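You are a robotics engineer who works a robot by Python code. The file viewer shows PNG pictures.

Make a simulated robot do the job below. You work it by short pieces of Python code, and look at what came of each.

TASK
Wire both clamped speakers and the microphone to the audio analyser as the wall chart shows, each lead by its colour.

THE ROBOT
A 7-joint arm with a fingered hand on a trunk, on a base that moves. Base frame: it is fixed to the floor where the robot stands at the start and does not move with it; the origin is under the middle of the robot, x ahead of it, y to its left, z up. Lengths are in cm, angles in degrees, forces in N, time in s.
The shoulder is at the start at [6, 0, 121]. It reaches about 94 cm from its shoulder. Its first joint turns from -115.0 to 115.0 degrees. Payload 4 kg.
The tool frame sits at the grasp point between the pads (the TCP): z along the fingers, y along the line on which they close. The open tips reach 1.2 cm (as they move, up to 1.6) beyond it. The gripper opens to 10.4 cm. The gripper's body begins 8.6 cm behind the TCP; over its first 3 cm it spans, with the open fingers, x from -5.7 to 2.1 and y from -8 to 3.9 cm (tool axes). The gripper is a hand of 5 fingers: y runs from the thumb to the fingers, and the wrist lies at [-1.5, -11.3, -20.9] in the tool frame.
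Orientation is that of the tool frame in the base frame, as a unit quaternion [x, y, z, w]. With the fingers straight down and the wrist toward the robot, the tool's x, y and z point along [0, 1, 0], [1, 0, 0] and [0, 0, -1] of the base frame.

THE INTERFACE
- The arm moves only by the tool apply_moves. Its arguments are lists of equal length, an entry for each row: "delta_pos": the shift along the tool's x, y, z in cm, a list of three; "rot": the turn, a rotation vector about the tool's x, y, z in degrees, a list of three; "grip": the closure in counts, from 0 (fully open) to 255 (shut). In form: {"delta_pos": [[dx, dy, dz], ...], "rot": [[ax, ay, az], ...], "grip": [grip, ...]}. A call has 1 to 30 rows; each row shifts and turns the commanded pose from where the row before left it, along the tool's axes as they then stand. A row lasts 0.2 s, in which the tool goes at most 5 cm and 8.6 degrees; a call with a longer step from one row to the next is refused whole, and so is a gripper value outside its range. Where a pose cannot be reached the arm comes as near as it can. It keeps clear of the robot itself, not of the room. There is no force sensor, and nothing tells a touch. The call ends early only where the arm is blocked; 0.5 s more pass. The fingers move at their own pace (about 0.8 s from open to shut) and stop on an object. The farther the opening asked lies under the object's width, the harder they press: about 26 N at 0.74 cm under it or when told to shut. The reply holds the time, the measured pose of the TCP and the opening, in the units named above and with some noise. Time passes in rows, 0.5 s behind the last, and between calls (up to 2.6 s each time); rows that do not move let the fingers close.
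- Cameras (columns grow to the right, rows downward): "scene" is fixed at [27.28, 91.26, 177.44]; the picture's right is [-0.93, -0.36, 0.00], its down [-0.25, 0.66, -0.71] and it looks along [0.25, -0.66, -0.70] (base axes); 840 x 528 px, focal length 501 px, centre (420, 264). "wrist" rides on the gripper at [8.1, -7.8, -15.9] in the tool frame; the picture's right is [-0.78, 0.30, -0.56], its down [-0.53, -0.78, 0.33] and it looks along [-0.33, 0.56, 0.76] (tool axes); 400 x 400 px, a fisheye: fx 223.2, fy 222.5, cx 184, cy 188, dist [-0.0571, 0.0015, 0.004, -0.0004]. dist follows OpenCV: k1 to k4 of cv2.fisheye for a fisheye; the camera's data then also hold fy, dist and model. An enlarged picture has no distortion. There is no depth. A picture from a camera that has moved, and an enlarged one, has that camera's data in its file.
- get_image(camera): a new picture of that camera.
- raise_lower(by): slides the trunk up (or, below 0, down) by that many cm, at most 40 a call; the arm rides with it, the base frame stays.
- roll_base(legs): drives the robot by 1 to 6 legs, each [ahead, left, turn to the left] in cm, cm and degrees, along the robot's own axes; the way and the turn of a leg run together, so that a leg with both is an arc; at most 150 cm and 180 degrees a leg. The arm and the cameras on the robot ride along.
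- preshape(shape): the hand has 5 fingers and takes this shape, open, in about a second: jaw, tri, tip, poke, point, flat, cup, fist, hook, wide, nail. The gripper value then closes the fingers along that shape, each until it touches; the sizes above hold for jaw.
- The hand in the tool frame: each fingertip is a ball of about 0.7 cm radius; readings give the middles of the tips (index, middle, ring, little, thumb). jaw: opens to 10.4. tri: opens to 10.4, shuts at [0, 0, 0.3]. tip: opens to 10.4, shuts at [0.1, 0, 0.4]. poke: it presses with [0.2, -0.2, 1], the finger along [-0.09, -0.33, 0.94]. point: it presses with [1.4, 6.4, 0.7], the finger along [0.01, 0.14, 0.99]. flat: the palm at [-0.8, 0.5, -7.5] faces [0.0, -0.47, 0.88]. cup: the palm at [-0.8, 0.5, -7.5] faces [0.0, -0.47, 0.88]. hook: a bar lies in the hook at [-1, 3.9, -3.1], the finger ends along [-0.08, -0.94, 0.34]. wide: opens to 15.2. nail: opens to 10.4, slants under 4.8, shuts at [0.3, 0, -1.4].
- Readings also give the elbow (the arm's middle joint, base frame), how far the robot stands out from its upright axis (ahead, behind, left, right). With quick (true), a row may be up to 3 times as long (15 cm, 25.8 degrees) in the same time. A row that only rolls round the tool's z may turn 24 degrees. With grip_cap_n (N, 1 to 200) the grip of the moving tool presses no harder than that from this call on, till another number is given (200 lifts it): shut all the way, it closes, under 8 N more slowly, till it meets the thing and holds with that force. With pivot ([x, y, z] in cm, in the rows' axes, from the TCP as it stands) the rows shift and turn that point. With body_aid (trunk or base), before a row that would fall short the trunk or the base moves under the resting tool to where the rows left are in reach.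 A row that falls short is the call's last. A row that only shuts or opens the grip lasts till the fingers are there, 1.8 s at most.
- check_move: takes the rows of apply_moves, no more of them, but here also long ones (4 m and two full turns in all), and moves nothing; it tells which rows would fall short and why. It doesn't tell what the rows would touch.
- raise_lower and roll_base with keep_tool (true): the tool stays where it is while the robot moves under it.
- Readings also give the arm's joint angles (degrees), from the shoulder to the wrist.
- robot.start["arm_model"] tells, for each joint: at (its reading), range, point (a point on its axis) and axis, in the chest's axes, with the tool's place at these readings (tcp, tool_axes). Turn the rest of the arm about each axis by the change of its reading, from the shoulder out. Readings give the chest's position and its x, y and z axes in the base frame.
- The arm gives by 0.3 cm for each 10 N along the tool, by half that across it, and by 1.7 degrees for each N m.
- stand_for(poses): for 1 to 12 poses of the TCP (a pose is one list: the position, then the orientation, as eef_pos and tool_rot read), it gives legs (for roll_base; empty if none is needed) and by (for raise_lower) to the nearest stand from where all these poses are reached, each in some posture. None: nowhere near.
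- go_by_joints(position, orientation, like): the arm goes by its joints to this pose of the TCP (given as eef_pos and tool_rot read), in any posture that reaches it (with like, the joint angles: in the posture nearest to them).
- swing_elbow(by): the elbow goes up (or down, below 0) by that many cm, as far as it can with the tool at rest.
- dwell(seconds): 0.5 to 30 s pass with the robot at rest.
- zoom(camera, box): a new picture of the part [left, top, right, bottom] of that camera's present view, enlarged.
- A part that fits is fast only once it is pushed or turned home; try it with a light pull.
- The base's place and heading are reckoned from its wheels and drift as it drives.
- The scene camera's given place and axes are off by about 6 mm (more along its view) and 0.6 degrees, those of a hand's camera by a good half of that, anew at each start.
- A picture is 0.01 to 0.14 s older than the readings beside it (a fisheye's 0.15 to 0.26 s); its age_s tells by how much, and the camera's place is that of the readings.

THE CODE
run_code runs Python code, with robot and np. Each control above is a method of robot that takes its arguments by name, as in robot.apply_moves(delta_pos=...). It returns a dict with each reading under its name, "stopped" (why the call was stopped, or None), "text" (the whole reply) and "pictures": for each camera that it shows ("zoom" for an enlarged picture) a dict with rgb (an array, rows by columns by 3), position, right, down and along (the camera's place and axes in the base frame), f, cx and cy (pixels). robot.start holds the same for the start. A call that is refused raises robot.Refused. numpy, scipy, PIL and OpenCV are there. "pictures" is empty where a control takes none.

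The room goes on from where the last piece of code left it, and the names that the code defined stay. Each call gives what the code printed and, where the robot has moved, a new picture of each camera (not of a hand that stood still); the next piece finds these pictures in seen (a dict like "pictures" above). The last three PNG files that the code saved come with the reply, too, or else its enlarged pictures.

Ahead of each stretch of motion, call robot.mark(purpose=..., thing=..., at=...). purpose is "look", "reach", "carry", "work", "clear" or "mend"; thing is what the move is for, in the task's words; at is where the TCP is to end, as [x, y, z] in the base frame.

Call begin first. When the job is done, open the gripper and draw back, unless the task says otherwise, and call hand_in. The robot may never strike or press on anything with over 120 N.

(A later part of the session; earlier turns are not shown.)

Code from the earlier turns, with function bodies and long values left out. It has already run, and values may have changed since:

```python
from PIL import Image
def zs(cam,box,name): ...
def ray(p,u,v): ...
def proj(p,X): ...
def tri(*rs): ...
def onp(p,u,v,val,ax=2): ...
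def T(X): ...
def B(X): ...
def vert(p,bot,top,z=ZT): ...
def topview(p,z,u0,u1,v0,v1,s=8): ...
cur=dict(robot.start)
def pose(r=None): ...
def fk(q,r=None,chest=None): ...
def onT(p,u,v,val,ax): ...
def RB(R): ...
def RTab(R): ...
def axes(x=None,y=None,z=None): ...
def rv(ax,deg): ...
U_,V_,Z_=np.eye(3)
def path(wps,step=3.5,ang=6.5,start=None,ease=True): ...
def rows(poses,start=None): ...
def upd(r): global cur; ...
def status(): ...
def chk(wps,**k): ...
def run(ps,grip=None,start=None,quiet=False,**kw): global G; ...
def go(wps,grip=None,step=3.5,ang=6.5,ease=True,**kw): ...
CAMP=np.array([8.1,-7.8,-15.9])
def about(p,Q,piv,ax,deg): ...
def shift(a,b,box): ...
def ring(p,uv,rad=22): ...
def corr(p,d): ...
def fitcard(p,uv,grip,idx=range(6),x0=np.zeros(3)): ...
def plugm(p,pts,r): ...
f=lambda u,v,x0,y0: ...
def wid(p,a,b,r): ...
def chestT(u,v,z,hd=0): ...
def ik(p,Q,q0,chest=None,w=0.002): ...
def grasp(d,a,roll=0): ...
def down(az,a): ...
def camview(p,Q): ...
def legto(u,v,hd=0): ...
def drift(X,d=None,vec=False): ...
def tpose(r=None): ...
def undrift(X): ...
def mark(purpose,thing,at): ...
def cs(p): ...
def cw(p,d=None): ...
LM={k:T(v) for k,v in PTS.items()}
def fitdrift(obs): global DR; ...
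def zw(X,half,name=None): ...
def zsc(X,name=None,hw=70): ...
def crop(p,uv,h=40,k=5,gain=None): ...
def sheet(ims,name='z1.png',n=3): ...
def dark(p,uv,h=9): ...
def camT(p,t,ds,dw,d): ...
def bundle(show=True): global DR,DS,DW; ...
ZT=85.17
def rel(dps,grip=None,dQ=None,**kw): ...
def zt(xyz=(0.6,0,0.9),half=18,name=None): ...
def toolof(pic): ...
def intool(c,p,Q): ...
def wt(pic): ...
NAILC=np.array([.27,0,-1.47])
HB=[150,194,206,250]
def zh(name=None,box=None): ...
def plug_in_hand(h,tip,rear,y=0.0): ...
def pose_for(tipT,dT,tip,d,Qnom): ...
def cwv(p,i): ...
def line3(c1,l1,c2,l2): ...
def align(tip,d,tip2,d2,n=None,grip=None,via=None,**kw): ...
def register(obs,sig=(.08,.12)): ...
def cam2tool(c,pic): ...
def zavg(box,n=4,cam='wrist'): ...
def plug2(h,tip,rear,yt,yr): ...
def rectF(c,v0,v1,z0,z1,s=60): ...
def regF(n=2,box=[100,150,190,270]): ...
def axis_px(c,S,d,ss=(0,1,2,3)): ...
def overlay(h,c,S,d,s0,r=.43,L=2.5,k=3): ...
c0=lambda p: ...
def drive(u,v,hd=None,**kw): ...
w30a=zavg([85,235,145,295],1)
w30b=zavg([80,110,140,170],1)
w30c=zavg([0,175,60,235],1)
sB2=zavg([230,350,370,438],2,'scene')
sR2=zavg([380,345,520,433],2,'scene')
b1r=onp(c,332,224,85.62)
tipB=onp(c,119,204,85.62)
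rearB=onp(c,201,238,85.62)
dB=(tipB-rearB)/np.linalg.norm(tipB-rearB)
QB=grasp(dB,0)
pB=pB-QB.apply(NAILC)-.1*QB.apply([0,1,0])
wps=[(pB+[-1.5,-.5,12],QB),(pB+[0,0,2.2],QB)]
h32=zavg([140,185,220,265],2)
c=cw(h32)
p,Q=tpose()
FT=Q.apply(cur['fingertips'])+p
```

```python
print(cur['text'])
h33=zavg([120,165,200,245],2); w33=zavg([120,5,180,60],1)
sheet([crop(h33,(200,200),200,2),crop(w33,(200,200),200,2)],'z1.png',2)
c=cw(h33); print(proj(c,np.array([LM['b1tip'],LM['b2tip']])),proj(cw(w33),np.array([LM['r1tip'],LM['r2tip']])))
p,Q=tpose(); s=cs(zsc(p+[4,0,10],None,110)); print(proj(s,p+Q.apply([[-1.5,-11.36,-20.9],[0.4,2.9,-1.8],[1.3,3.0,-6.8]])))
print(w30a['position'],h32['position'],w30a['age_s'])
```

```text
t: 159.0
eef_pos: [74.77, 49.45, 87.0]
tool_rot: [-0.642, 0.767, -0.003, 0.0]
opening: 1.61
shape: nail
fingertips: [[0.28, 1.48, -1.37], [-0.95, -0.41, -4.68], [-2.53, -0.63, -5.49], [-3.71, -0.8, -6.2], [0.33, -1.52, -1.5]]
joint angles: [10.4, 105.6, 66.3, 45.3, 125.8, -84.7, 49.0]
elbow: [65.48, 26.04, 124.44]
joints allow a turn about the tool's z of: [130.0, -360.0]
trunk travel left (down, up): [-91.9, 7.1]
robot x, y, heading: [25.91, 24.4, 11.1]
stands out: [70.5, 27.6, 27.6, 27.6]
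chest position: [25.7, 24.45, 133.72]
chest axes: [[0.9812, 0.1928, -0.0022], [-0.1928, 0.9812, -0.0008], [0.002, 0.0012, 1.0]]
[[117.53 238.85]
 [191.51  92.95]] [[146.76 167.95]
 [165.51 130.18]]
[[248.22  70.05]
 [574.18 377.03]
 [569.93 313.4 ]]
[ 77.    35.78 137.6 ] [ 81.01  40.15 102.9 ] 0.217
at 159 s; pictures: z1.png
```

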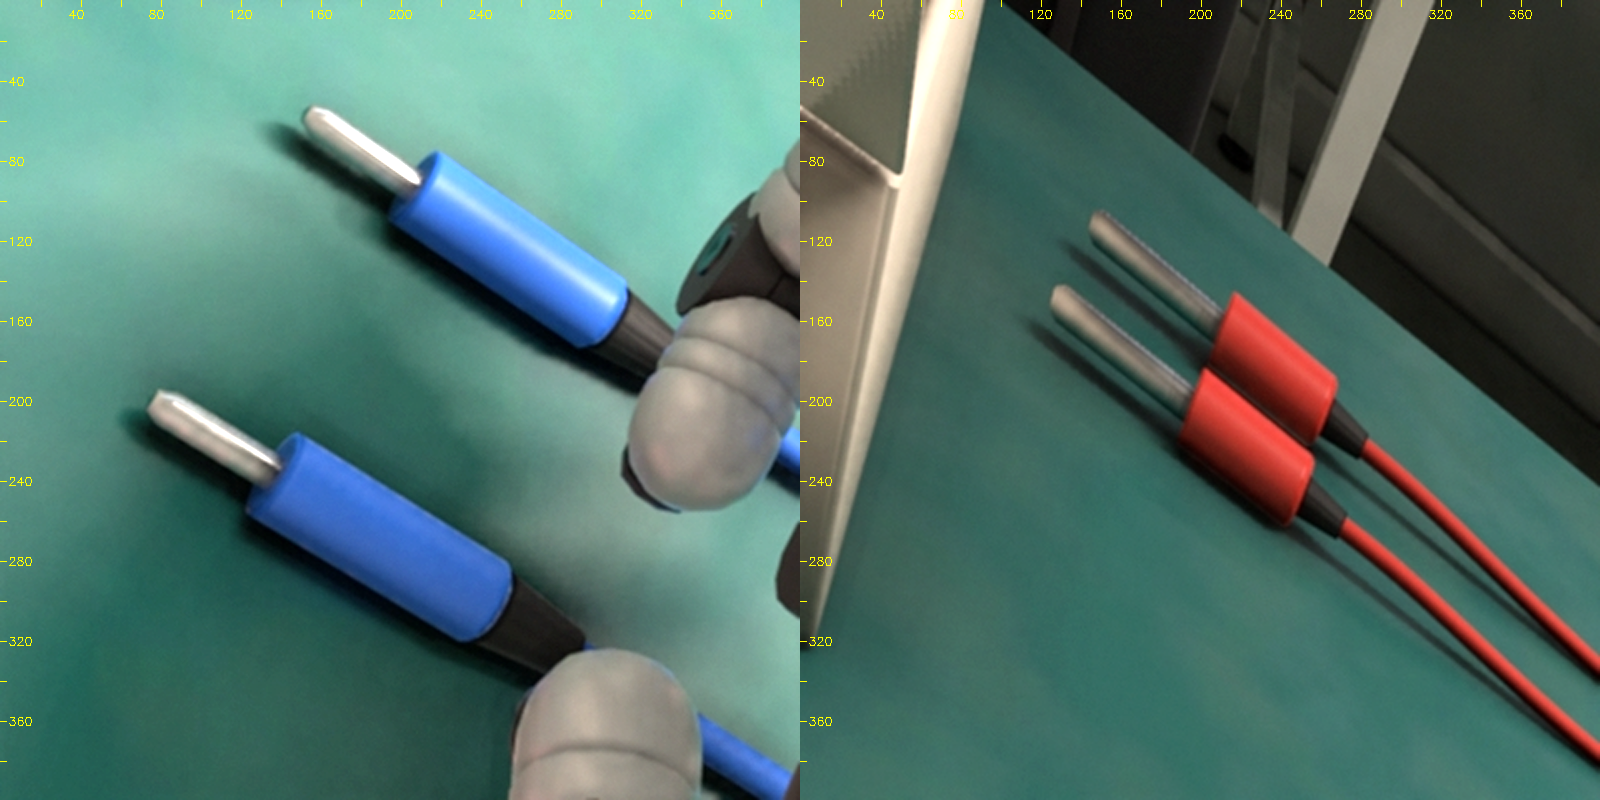

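```python
fitdrift([(h33,LM['b1tip'],(76,200),1),(h33,LM['b2tip'],(153,56),1),(w33,LM['r1tip'],(127,146),1),(w33,LM['r2tip'],(146,109.5),1)])
status(); p,Q=tpose()
print('wrist',p+Q.apply([-1.5,-11.36,-20.9]),proj(s,p+Q.apply([[-1.5,-11.36,-20.9],[0.4,2.9,-1.8],[1.3,3.0,-6.8]])))
c=cw(h33); print(tri(ray(c,76,200),ray(cs(sB2),404.5,141)),tri(ray(c,153,56),ray(cs(sB2),483.3,185.7)))
print(onp(c,76,200,85.62),onp(c,244,301,85.62),onp(c,153,56,85.62))
s2=zsc(p+Q.apply([-1.5,-11.36,-20.9]),'z2.png',70)
```

```text
drift [-0.41 -0.45  1.27] res [-0.8  0.3  1.   0.6  0.4 -1.4  1.3 -1.6]
t 159.0 stop None TCP(bench) [82.74 33.05 87.  ] x [-0.37 -0.93  0.  ] z [ 0.   -0.01 -1.  ] open 1.61 
 q [10.4, 105.6, 66.3, 45.3, 125.8, -84.7, 49.0] elbow [ 69.62  10.89 124.44] chest [ 30.48  18.15 133.72] base [25.91, 24.4, 11.1]
wrist [ 93.79  30.36 107.95] [[228.42  82.81]
 [558.23 390.07]
 [553.46 326.47]]
(array([80.82, 29.12, 85.63]), [0.0, 0.0]) (array([77.5 , 30.5 , 85.61]), [0.01, 0.01])
[80.81 29.12 85.62] [82.28 32.73 85.62] [77.5  30.49 85.62]
at 159 s; pictures: z2.png
```

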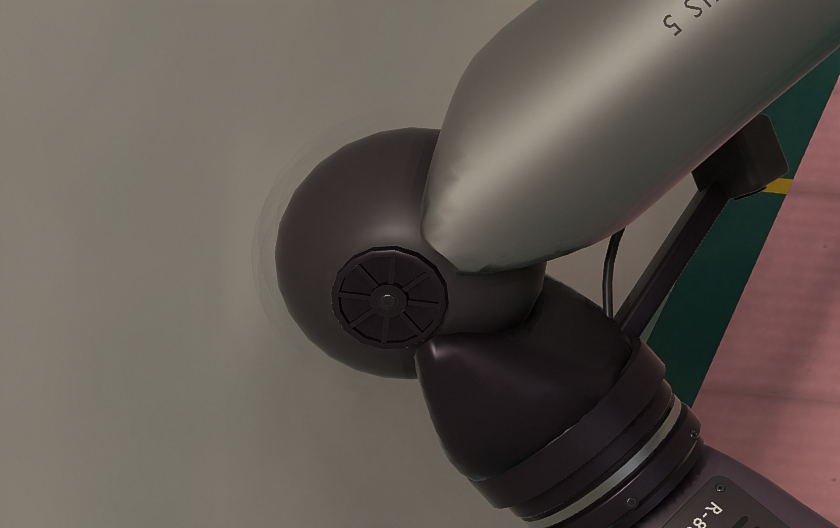

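```python
tipB=np.array([80.81,29.12,85.62]); dB=np.array([-.377,-.926,0])
QB=grasp(dB,0); pB=tipB-3.1*dB; pB[2]=ZT+.95; pB=pB-QB.apply(NAILC)-.08*QB.apply([0,1,0])
mark('reach','blue lead, first plug',pB)
go([(pB+[0,0,1.3],QB),(pB+[0,0,.1],QB)],step=.9)
h34=zavg(HB,2); p,Q=tpose(); print((Q.apply(cur['fingertips'])+p)[[0,4]])
c=cw(h34); print(proj(c,np.array([tipB,tipB-3.9*dB])))
Image.fromarray(crop(h34,(200,200),200,2)).save('z1.png')
```

```text
t 160.3 stop None TCP(bench) [82.07 32.17 84.79] x [-0.37 -0.93 -0.  ] z [-0.  0. -1.] open 1.61 
 q [11.2, 107.9, 65.7, 44.3, 125.3, -83.4, 47.3] elbow [ 68.98  10.29 123.28] chest [ 30.48  18.15 133.72] base [25.91, 24.4, 11.1]
 err [-0.09 -0.04  0.04] 0.32
[[80.59 32.46 86.16]
 [83.36 31.29 86.28]]
[[ 30.81 105.11]
 [278.27 256.87]]
at 160 s; pictures: scene, wrist, z1.png
```

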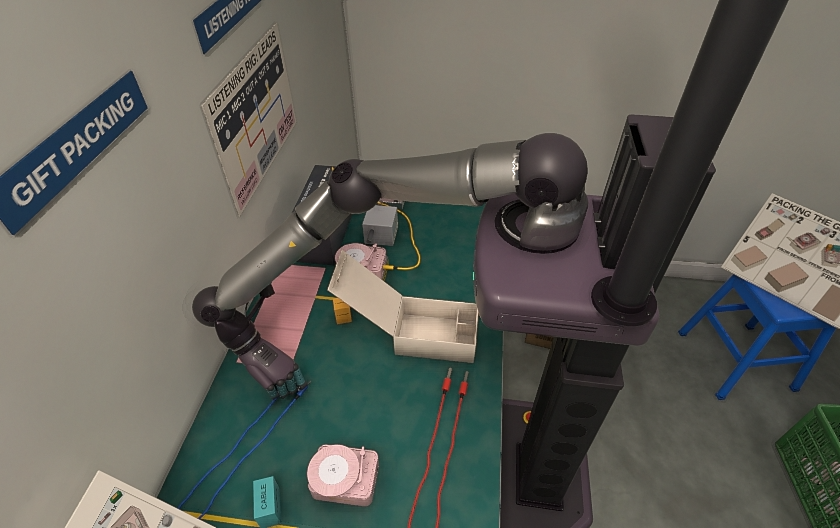

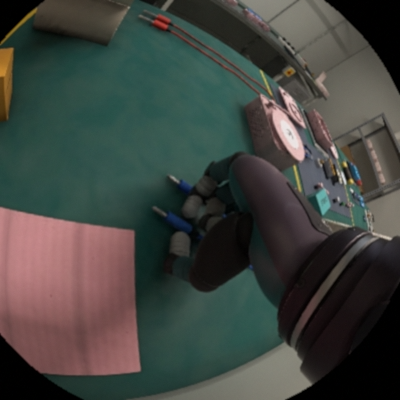

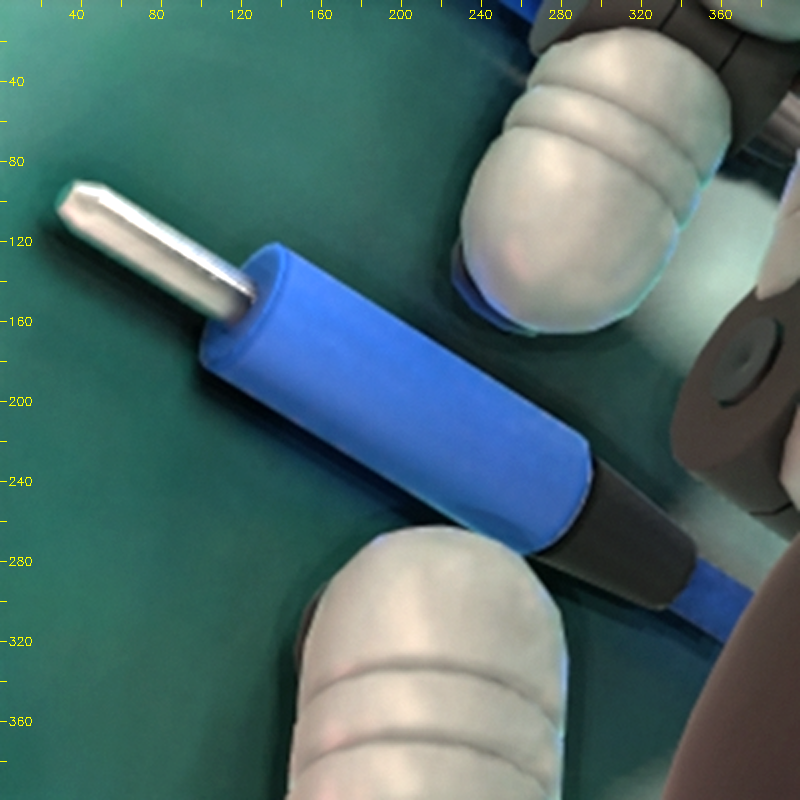

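```python
rel([[0,0,-.3]],quiet=True)
rel([[0,0,0]],grip=255,grip_cap_n=6,quiet=True); print(cur['fingertips'],cur['opening'])
h35=zavg(HB,1)
mark('carry','blue lead, first plug',pB+[-1,0,2.5])
rel([[0,0,.4],[-.1,0,.8],[-.3,0,.8],[-.4,0,.8]],grip_cap_n=9)
h36=zavg(HB,2); print(cur['fingertips'])
Image.fromarray(np.hstack([crop(h35,(200,200),200,2),crop(h36,(200,200),200,2)])).save('z1.png')
s=zavg([130,370,330,528],1,'scene'); Image.fromarray(s['rgb']).save('z2.png')
Image.fromarray(zavg([225,235,305,315],1)['rgb']).save('z3.png')
```

```text
[[0.43, 0.67, -1.46], [-0.75, -0.4, -5.23], [-2.59, -0.67, -6.06], [-3.6, -0.82, -6.74], [0.34, -1.19, -1.64]] 0.44
t 163.7 stop None TCP(bench) [81.42 32.13 87.16] x [-0.37 -0.93 -0.  ] z [-0.  0. -1.] open 0.25 
 q [14.4, 104.9, 65.6, 51.6, 125.3, -82.7, 51.0] elbow [ 68.94   8.63 124.63] chest [ 30.47  18.13 133.71] base [25.91, 24.4, 11.1]
 err [ 0.15 -0.16  0.01] 0.11
[[0.41, 0.75, -1.29], [-0.9, -0.14, -5.95], [-2.56, -0.45, -6.57], [-3.7, -0.64, -7.08], [0.35, -1.14, -1.64]]
at 164 s; pictures: scene, wrist, z1.png, z2.png, z3.png
```

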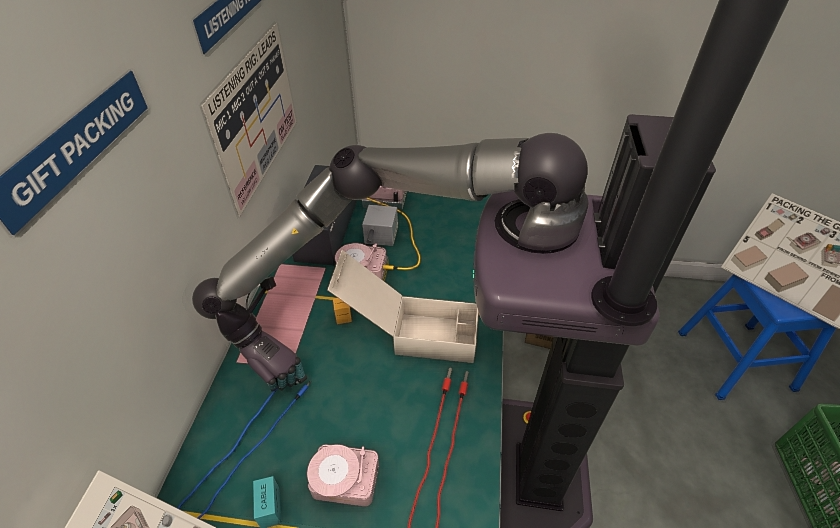

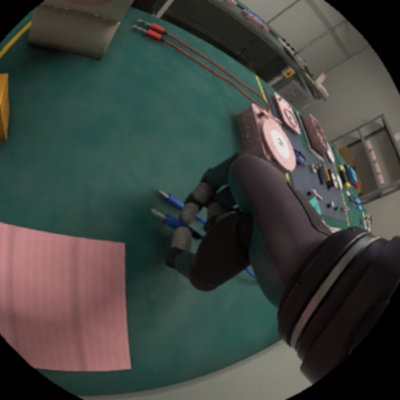

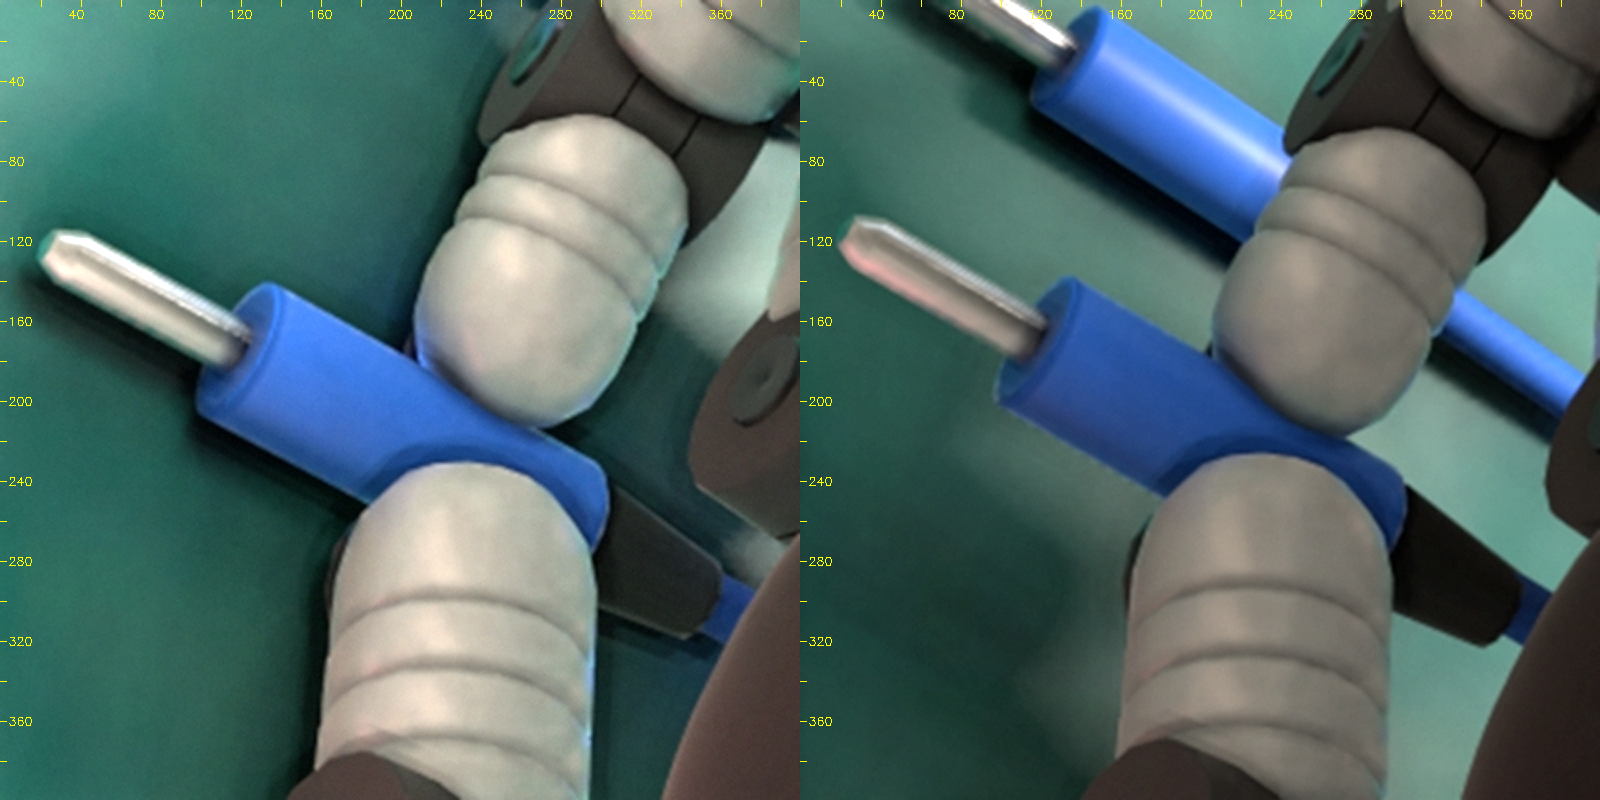

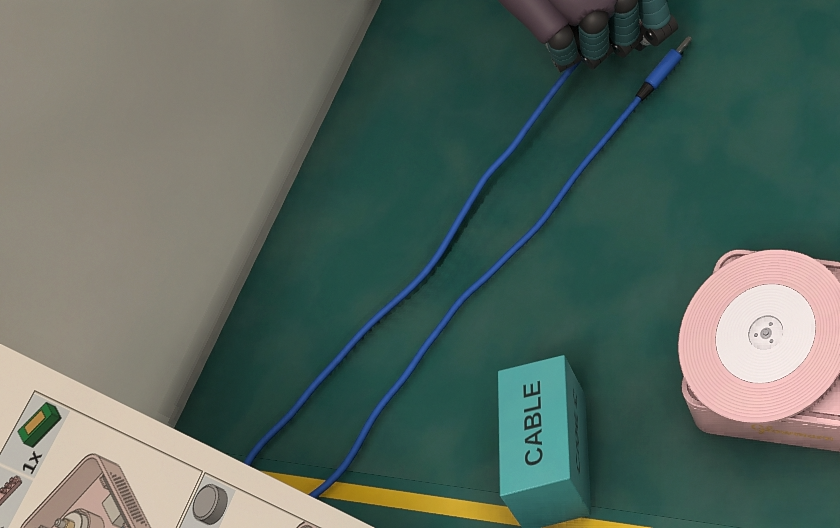

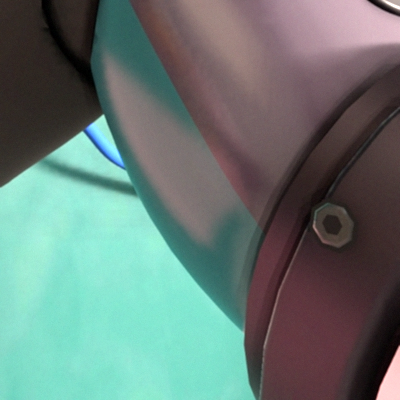

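```python
p,Q=tpose()
QU=rv(V_,-50)*grasp(U_,0,10)
wps=[(np.array([77,32.5,105.]),rv(Z_,15)*Q),(np.array([77,32,138.]),rv(rv(Z_,-50).apply(V_),-28)*grasp(rv(Z_,-50).apply(U_),0,5)),(np.array([78,28,171.]),QU)]
r=chk(wps)
for w in wps: print(w[0]+w[1].apply([-1.5,-11.36,-20.9]),w[0]+w[1].apply(CAMP))
```

```text
27 every row is in reach
fingertips at the last pose, as now bent (base frame): [[70.7, 42.5, 172.0], [66.4, 41.7, 174.1], [64.7, 41.4, 173.3], [63.6, 41.3, 172.7], [69.8, 44.0, 172.4]]
[ 88.48  32.53 125.89] [ 83.79  23.45 120.85]
[ 76.84  46.96 156.55] [ 81.5   36.57 156.39]
[ 59.76  35.56 184.35] [ 70.17  32.92 188.14]
at 164 s; pictures: scene, wrist
```

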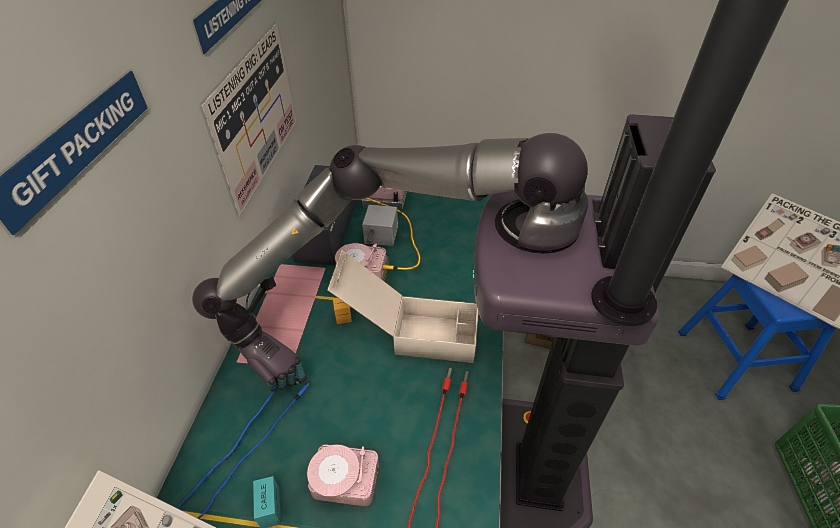

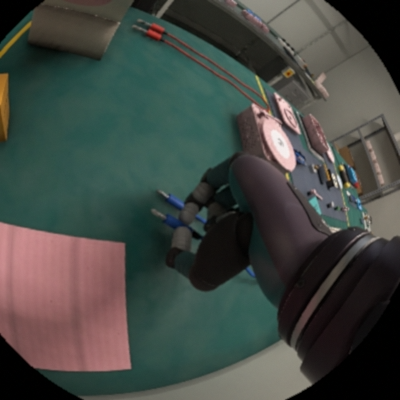

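```python
mark('carry','blue lead to the on-test speaker',wps[-1][0])
go(wps,step=3.3,ang=6.5,grip_cap_n=14)
h37=zavg(HB,1); Image.fromarray(crop(h37,(200,200),200,2)).save('z1.png'); print(cur['fingertips'])
```

```text
t 170.5 stop None TCP(bench) [ 77.92  27.91 170.96] x [0.64 0.   0.77] z [ 0.75  0.17 -0.63] open 0.12 
 q [-4.5, -3.4, 28.6, 66.6, 132.7, -88.2, -55.2] elbow [ 34.    17.87 168.95] chest [ 30.45  18.09 133.79] base [25.91, 24.4, 11.1]
 err [-0.08 -0.09 -0.04] 0.12
[[0.41, 0.75, -1.29], [-0.9, -0.14, -5.95], [-2.56, -0.45, -6.57], [-3.7, -0.64, -7.08], [0.27, -1.06, -1.44]]
at 171 s; pictures: scene, wrist, z1.png
```

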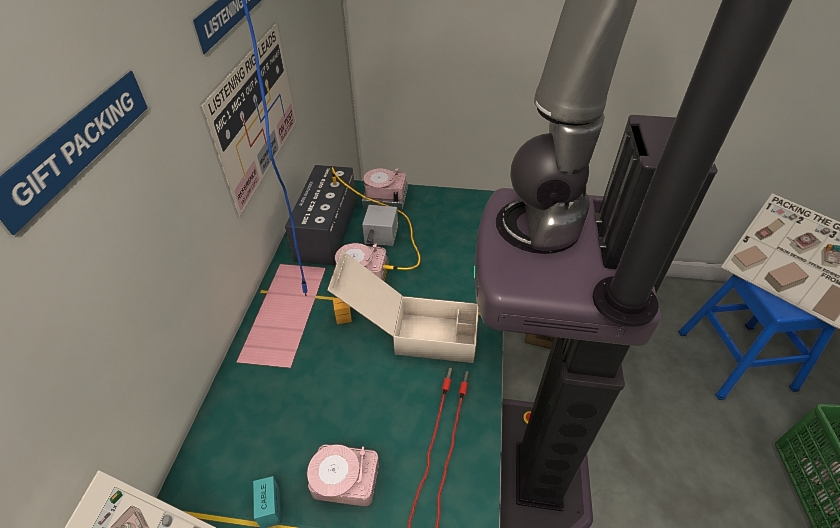

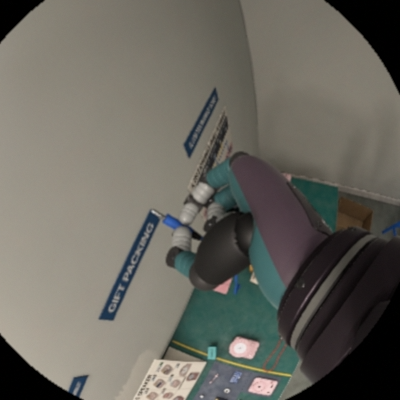

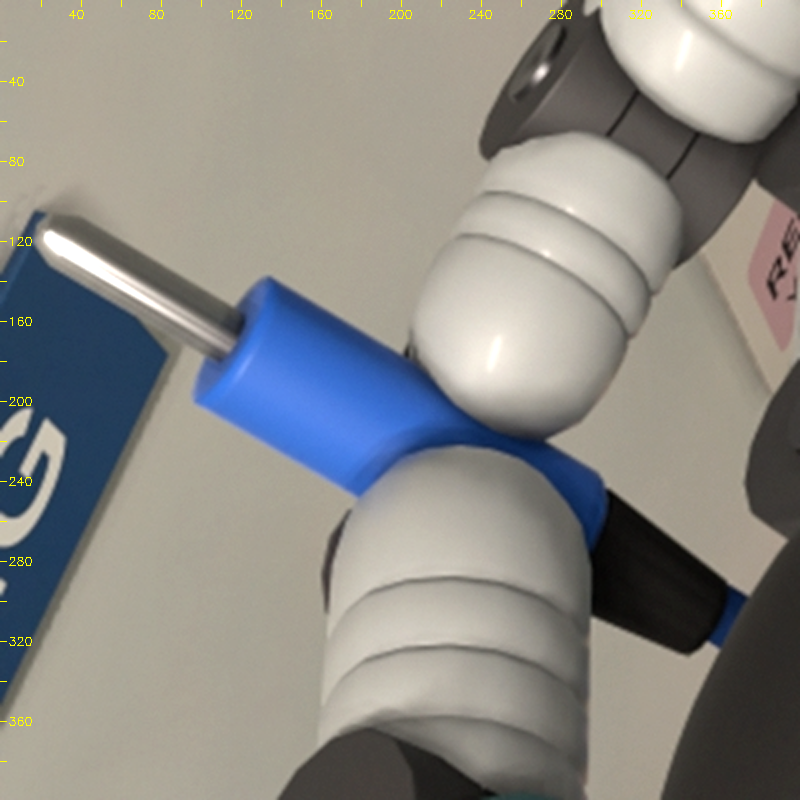

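```python
Sx=cs(seen['scene']); p,Q=tpose()
for v in (26,28,30): print(onp(Sx,306,296,v,1))
print(plug2(h37,(22,115),(284,266),-.15,-.15),plug2(h36,(23,117),(285,264),-.15,-.15))
```

```text
[ 76.09  26.   108.05]
[ 75.08  28.   110.48]
[ 74.07  30.   112.9 ]
(array([ 3.3 , -0.15, -0.86]), array([1.  , 0.  , 0.04]), np.float64(3.976660804907902)) (array([ 3.27, -0.15, -0.83]), array([1.  , 0.  , 0.06]), np.float64(3.9185277854058844))
at 171 s; pictures: none, as the robot has not moved
```

```python
mark('carry','blue lead to the on-test speaker',[51,3,171])
r=drive(3.5,-7)
upd(robot.dwell(seconds=1.5)); status()
Wd=robot.get_image(camera='wrist')['pictures']['wrist']; Sd=robot.get_image(camera='scene')['pictures']['scene']
h38=zavg(HB,1); print(shift(h37,h38,(90,130,200,240)))
```

```text
t 173.0 stop None TCP(bench) [ 52.27   3.19 170.82] x [ 0.64 -0.    0.77] z [ 0.75  0.17 -0.63] open 0.12 
 q [-4.5, -3.4, 28.6, 66.5, 132.7, -88.3, -55.3] elbow [  8.22  -6.23 168.66] chest [  4.2   -5.79 133.71] base [4.92, -4.88, 11.0]
t 174.5 stop None TCP(bench) [ 52.11   3.17 170.99] x [0.64 0.   0.77] z [ 0.75  0.17 -0.63] open 0.12 
 q [-4.5, -3.4, 28.6, 66.5, 132.7, -88.3, -55.3] elbow [  8.22  -6.23 168.66] chest [  4.03  -5.94 133.83] base [4.9, -4.91, 11.0]
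(np.int64(170), np.int64(-104), np.float32(0.556367))
at 175 s; pictures: scene, wrist, 403_zoom.png
```

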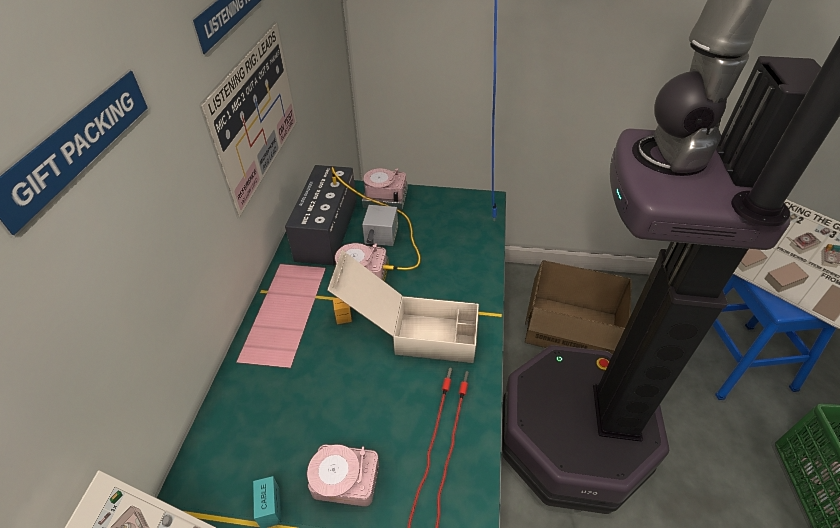

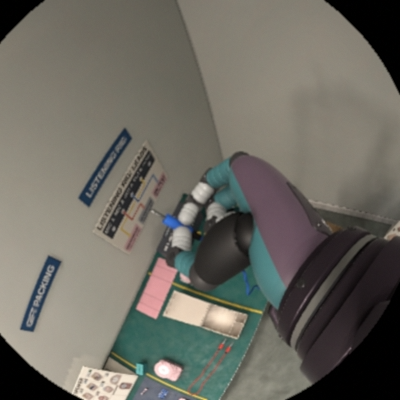

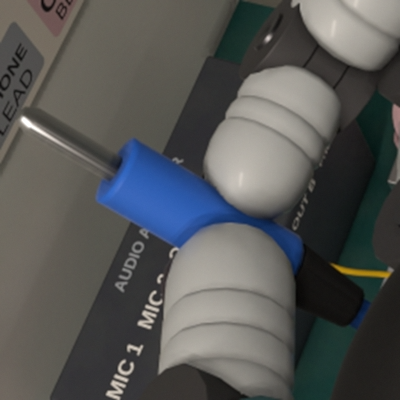

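```python
mark('carry','blue lead to the on-test speaker',[52,3,154])
upd(robot.raise_lower(by=-17)); status()
Sx=cs(robot.get_image(camera='scene')['pictures']['scene'])
s=zavg([420,180,560,330],1,'scene'); Image.fromarray(s['rgb']).save('z1.png'); s=cs(s)
p,Q=tpose(); print(proj(s,np.array([[p[0]-2.5,p[1],z] for z in (85.2,92,100,110)])))
w=zavg([150,200,330,380],1); Image.fromarray(w['rgb']).save('z2.png')
```

```text
t 177.4 stop None TCP(bench) [ 52.24   3.08 154.  ] x [0.64 0.   0.77] z [ 0.75  0.17 -0.63] open 0.12 
 q [-3.8, -3.5, 29.0, 66.8, 132.8, -88.0, -55.2] elbow [  7.79  -6.11 151.86] chest [  4.02  -5.93 117.03] base [4.9, -4.91, 11.0]
[[287.51 415.96]
 [292.01 349.44]
 [297.81 263.89]
 [305.92 144.01]]
at 178 s; pictures: scene, wrist, z1.png, z2.png
```

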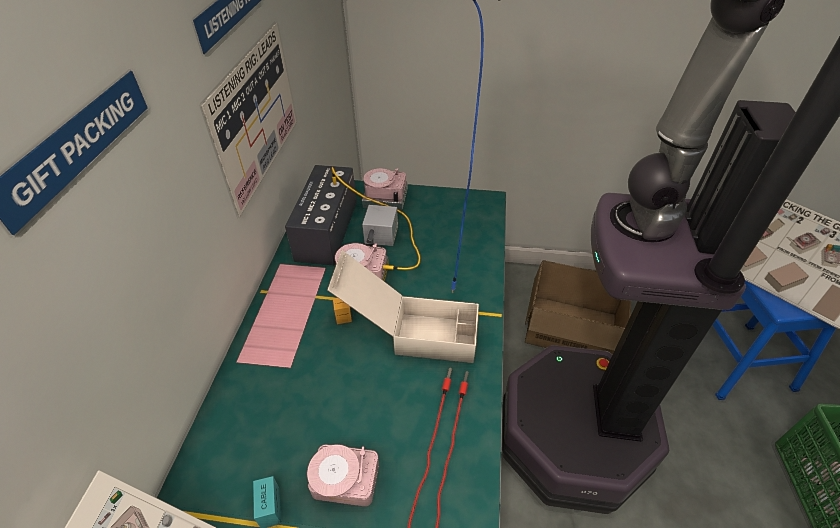

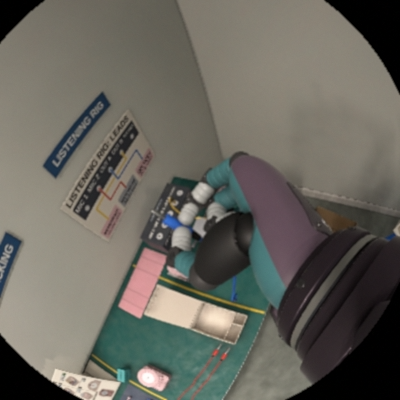

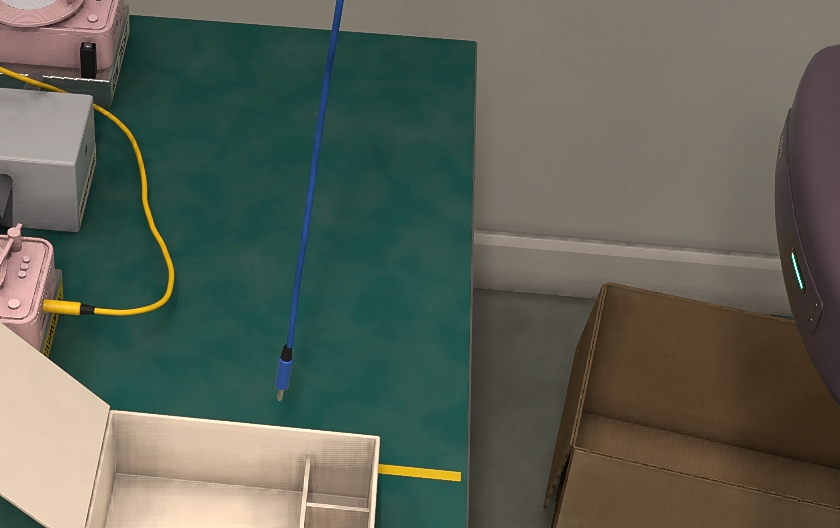

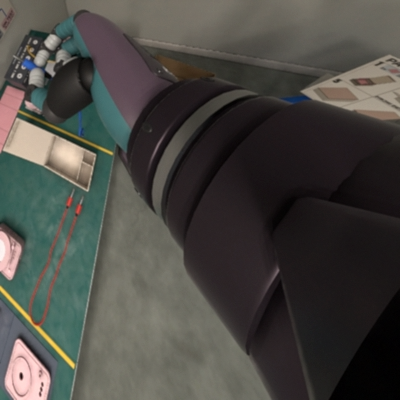

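```python
wa=zavg([205,275,265,335],1); wb=zavg([195,335,245,385],1); wc=zavg([145,180,185,220],1)
sheet([crop(w,(200,200),200,1.5) for w in (wa,wb,wc)],'z1.png')
print(proj(cw(wb),np.array([LM['r1tip'],LM['r2tip']])),proj(cw(wc),np.array([LM['k%d'%i] for i in range(5)])))
```

```text
[[179.75  58.44]
 [215.15  85.76]] [[166.77 452.45]
 [204.18 372.22]
 [239.84 295.82]
 [273.83 222.89]
 [306.32 153.29]]
at 181 s; pictures: z1.png
```

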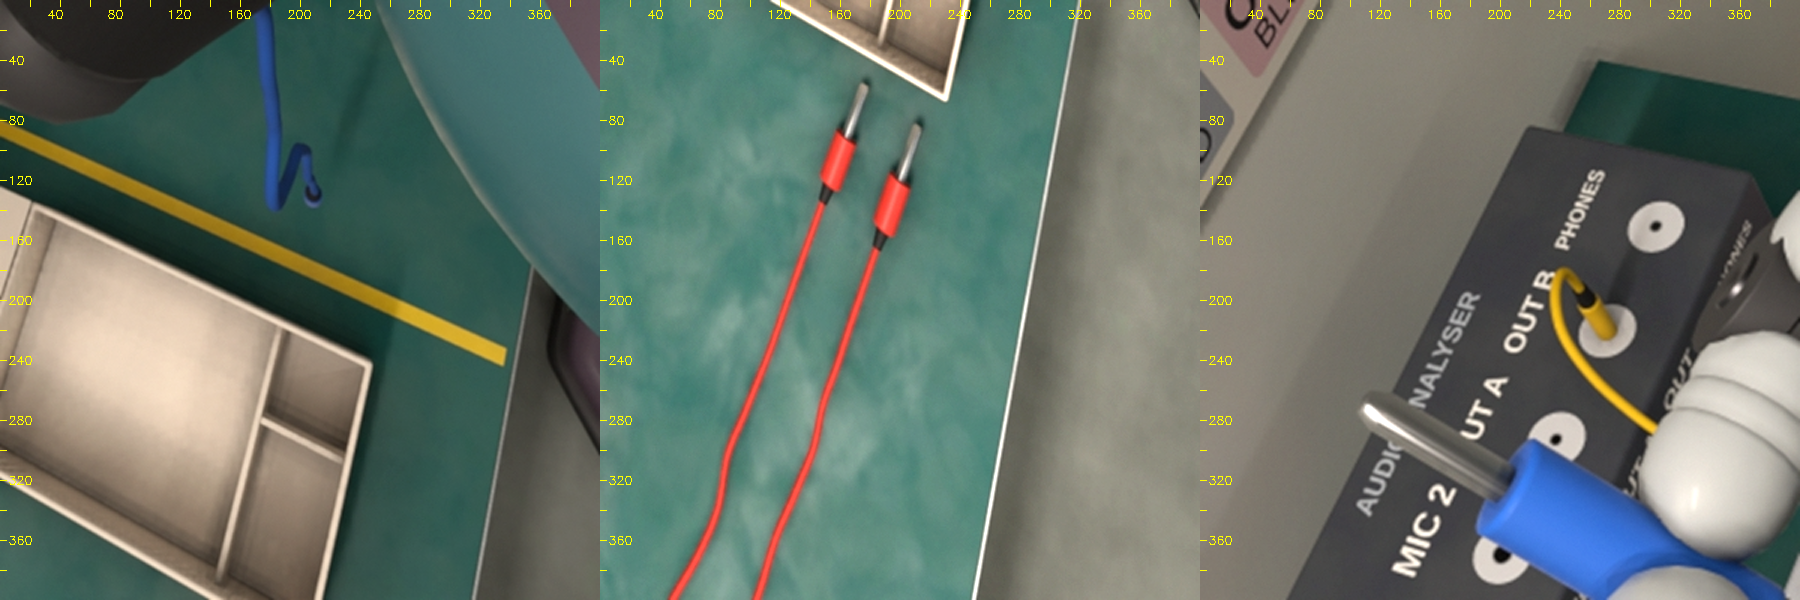

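```python
fitdrift([(wb,LM['r1tip'],(177,55),1),(wb,LM['r2tip'],(212.5,82.5),1),(wc,LM['k4'],(304,150),1),(wc,LM['k2'],(237.5,292.5),1),(wc,LM['k1'],(201.5,369),1)])
status()
tipT,dT,L=plug2(h37,(22,115),(284,266),-.15,-.15)
pI,QI=pose_for(tipT,dT,LM['test']-2.0*U_,U_,grasp(U_,2,24))
p,Q=tpose()
G0=lambda pitch,yaw,roll:rv(Z_,yaw)*rv(V_,-pitch)*grasp(U_,0,roll)
wps=[(np.array([51.5,-1.,148.]),G0(50,-3,10)),(np.array([49,-19,125.]),G0(42,-15,12)),(np.array([50,-33,105.]),G0(24,-8,18)),(pI+[-4,-.5,3],G0(6,0,24)),(pI,QI)]
r=chk(wps,step=2.8)
mark('carry','blue lead to the on-test speaker',pI)
go(wps,step=2.8,ang=6)
h39=zavg(HB,2); w39=zavg([60,110,200,250],2); s39=zavg([330,150,470,238],2,'scene')
Image.fromarray(np.hstack([crop(h39,(200,200),200,2),crop(w39,(200,200),200,2)])).save('z1.png')
Image.fromarray(s39['rgb']).save('z2.png')
```

```text
drift [-0.68 -0.39  1.33] res [ 0.2  0.2 -0.1 -0.1 -0.   0.4 -0.2 -0.1  0.1 -0.4]
t 177.4 stop None TCP(bench) [ 51.97   3.2  154.  ] x [0.64 0.   0.77] z [ 0.75  0.17 -0.63] open 0.12 
 q [-3.8, -3.5, 29.0, 66.8, 132.8, -88.0, -55.2] elbow [  7.79  -6.11 151.86] chest [  4.02  -5.93 117.03] base [4.9, -4.91, 11.0]
30 every row is in reach
fingertips at the last pose, as now bent (base frame): [[68.3, -20.3, 90.5], [67.2, -21.6, 95.0], [65.5, -22.0, 95.7], [64.3, -22.3, 96.2], [67.9, -18.8, 91.4]]
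t 189.1 stop None TCP(bench) [ 61.9  -32.68  89.56] x [ 1.   -0.02  0.03] z [ 0.04  0.41 -0.91] open 0.08 
 q [37.0, 58.1, 19.3, 74.4, 142.3, -47.5, -91.1] elbow [ 33.04 -24.8  135.18] chest [  4.22  -6.1  116.74] base [4.9, -4.91, 11.0]
 err [-0.19  0.15 -0.1 ] 0.43
at 189 s; pictures: scene, wrist, z1.png, z2.png
```

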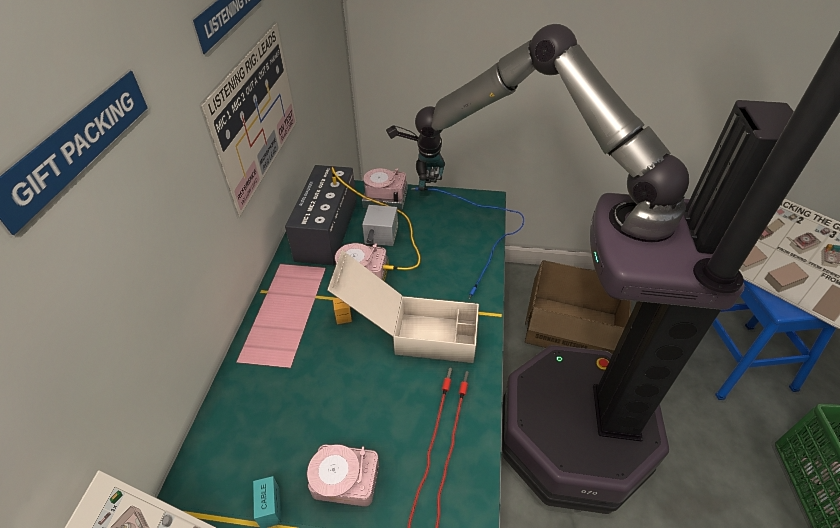

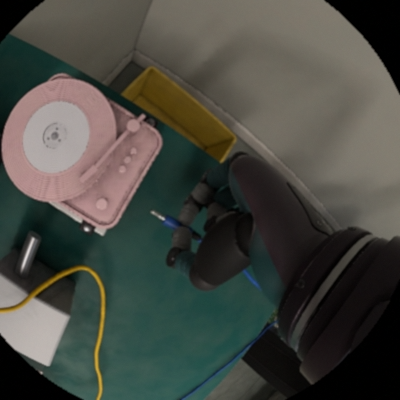

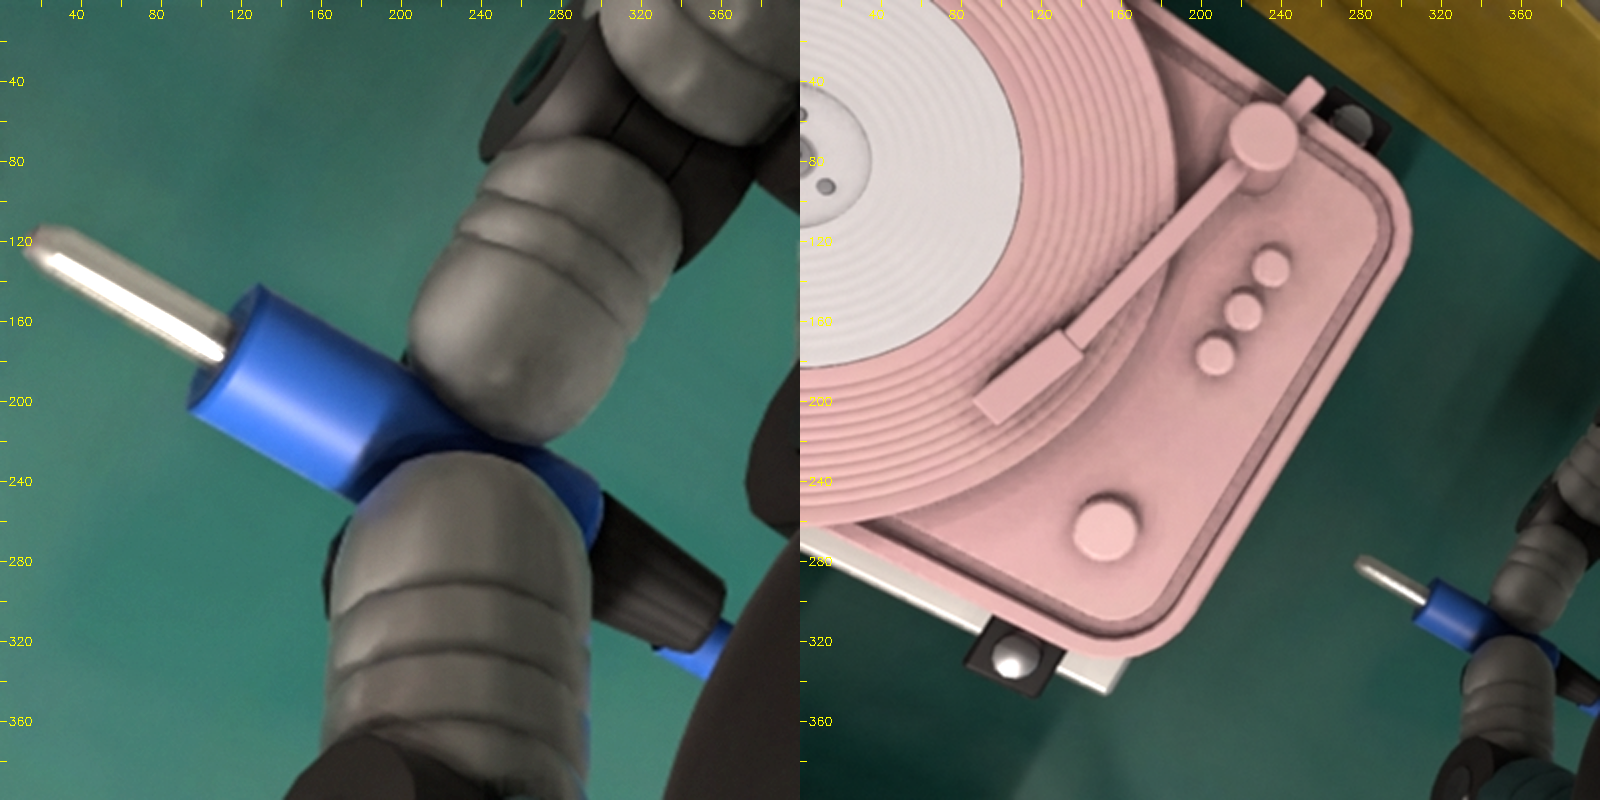

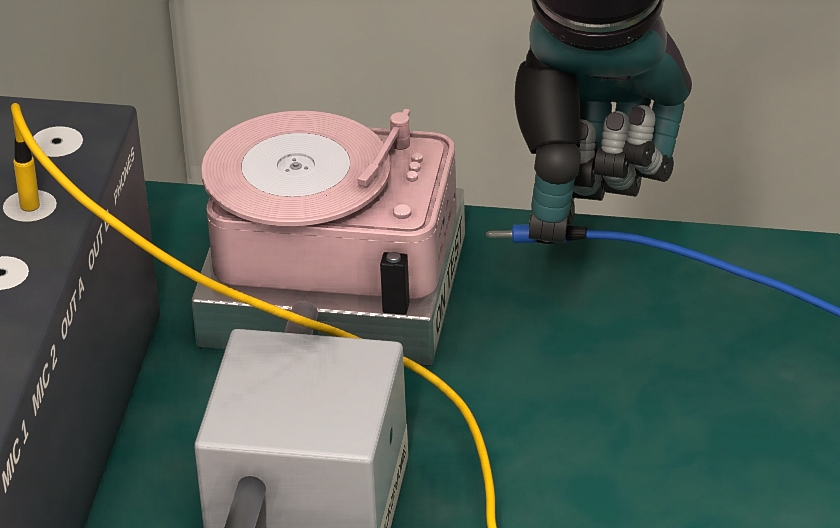

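```python
sheet([crop(s39,(480,228),45,6),crop(s39,(570,232),45,6)],'z1.png',2)
cv_=register([(w39,'tB',(152.5,263.8),.7),(w39,'tb1',(207.3,177.3),.7),(w39,'tb2',(221.5,155),.7),(w39,'tb3',(235,133),.7)],sig=(.25,.2))
print(proj(cs(s39),LM['test']))
```

```text
reg [-0.02  0.05 -0.12 -0.01 -0.01  0.  ] res [-0.1  0.1  0.   0.  -0.   0.1  0.1 -0.2]
[443.22 220.36]
at 189 s; pictures: z1.png
```

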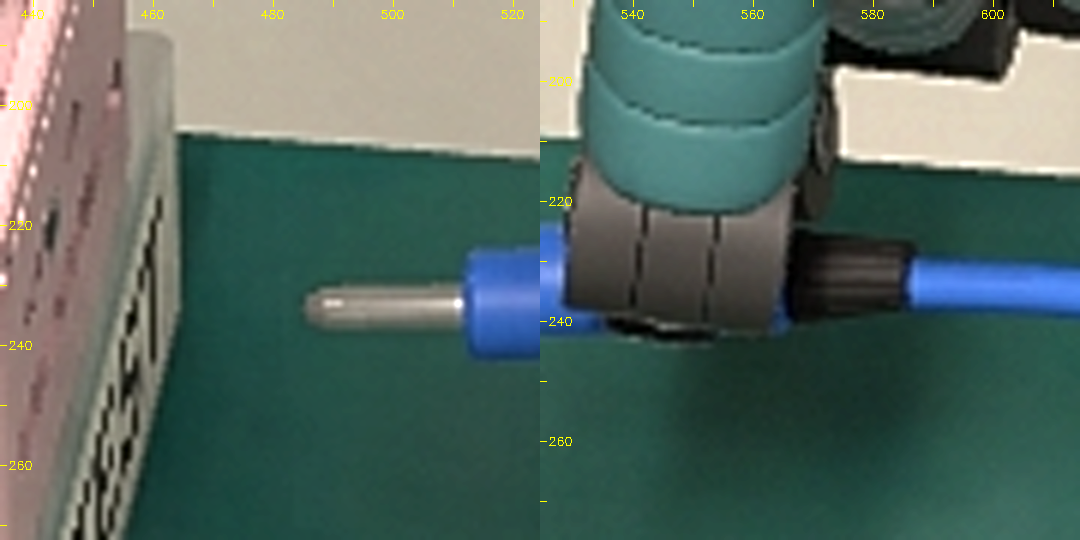

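```python
tip,d,e=line3(cv_(h39),[(16,119.5),(354,309)],cs(s39),[(485.5,233.8),(586.3,232.8)])
print('dir',d.round(3),e,'tip-socket',tip-LM['test'])
p,Q=cam2tool(cv_(h39),h39); print('in tool',Q.inv().apply(tip-p),Q.inv().apply(d))
mark('carry','blue lead to the on-test speaker',p+LM['test']-.4*U_-tip)
align(tip,d,LM['test']-.4*U_,U_,grip_cap_n=14)
h40=zavg(HB,2); w40=zavg([70,125,210,265],2); s40=zavg([330,150,470,238],2,'scene')
Image.fromarray(np.hstack([crop(h40,(200,200),200,2),crop(w40,(200,200),200,2)])).save('z1.png')
sheet([crop(s40,(460,222),40,7),crop(s40,(535,228),40,7)],'z2.png',2)
```

```text
dir [ 0.99  0.   -0.11] [0.03, 0.03] tip-socket [-2.13  0.26 -0.4 ]
in tool [ 3.29 -0.11 -0.58] [0.99 0.04 0.14]
t 190.1 stop None TCP(bench) [ 63.71 -32.87  89.63] x [ 0.99 -0.02  0.14] z [ 0.13  0.41 -0.9 ] open 0.08 
 q [39.0, 58.0, 21.3, 75.5, 140.4, -41.7, -89.2] elbow [ 32.61 -25.71 135.39] chest [  4.03  -6.21 116.67] base [4.9, -4.91, 11.0]
 err [-0.02  0.05  0.02] 0.29
at 190 s; pictures: scene, wrist, z1.png, z2.png
```

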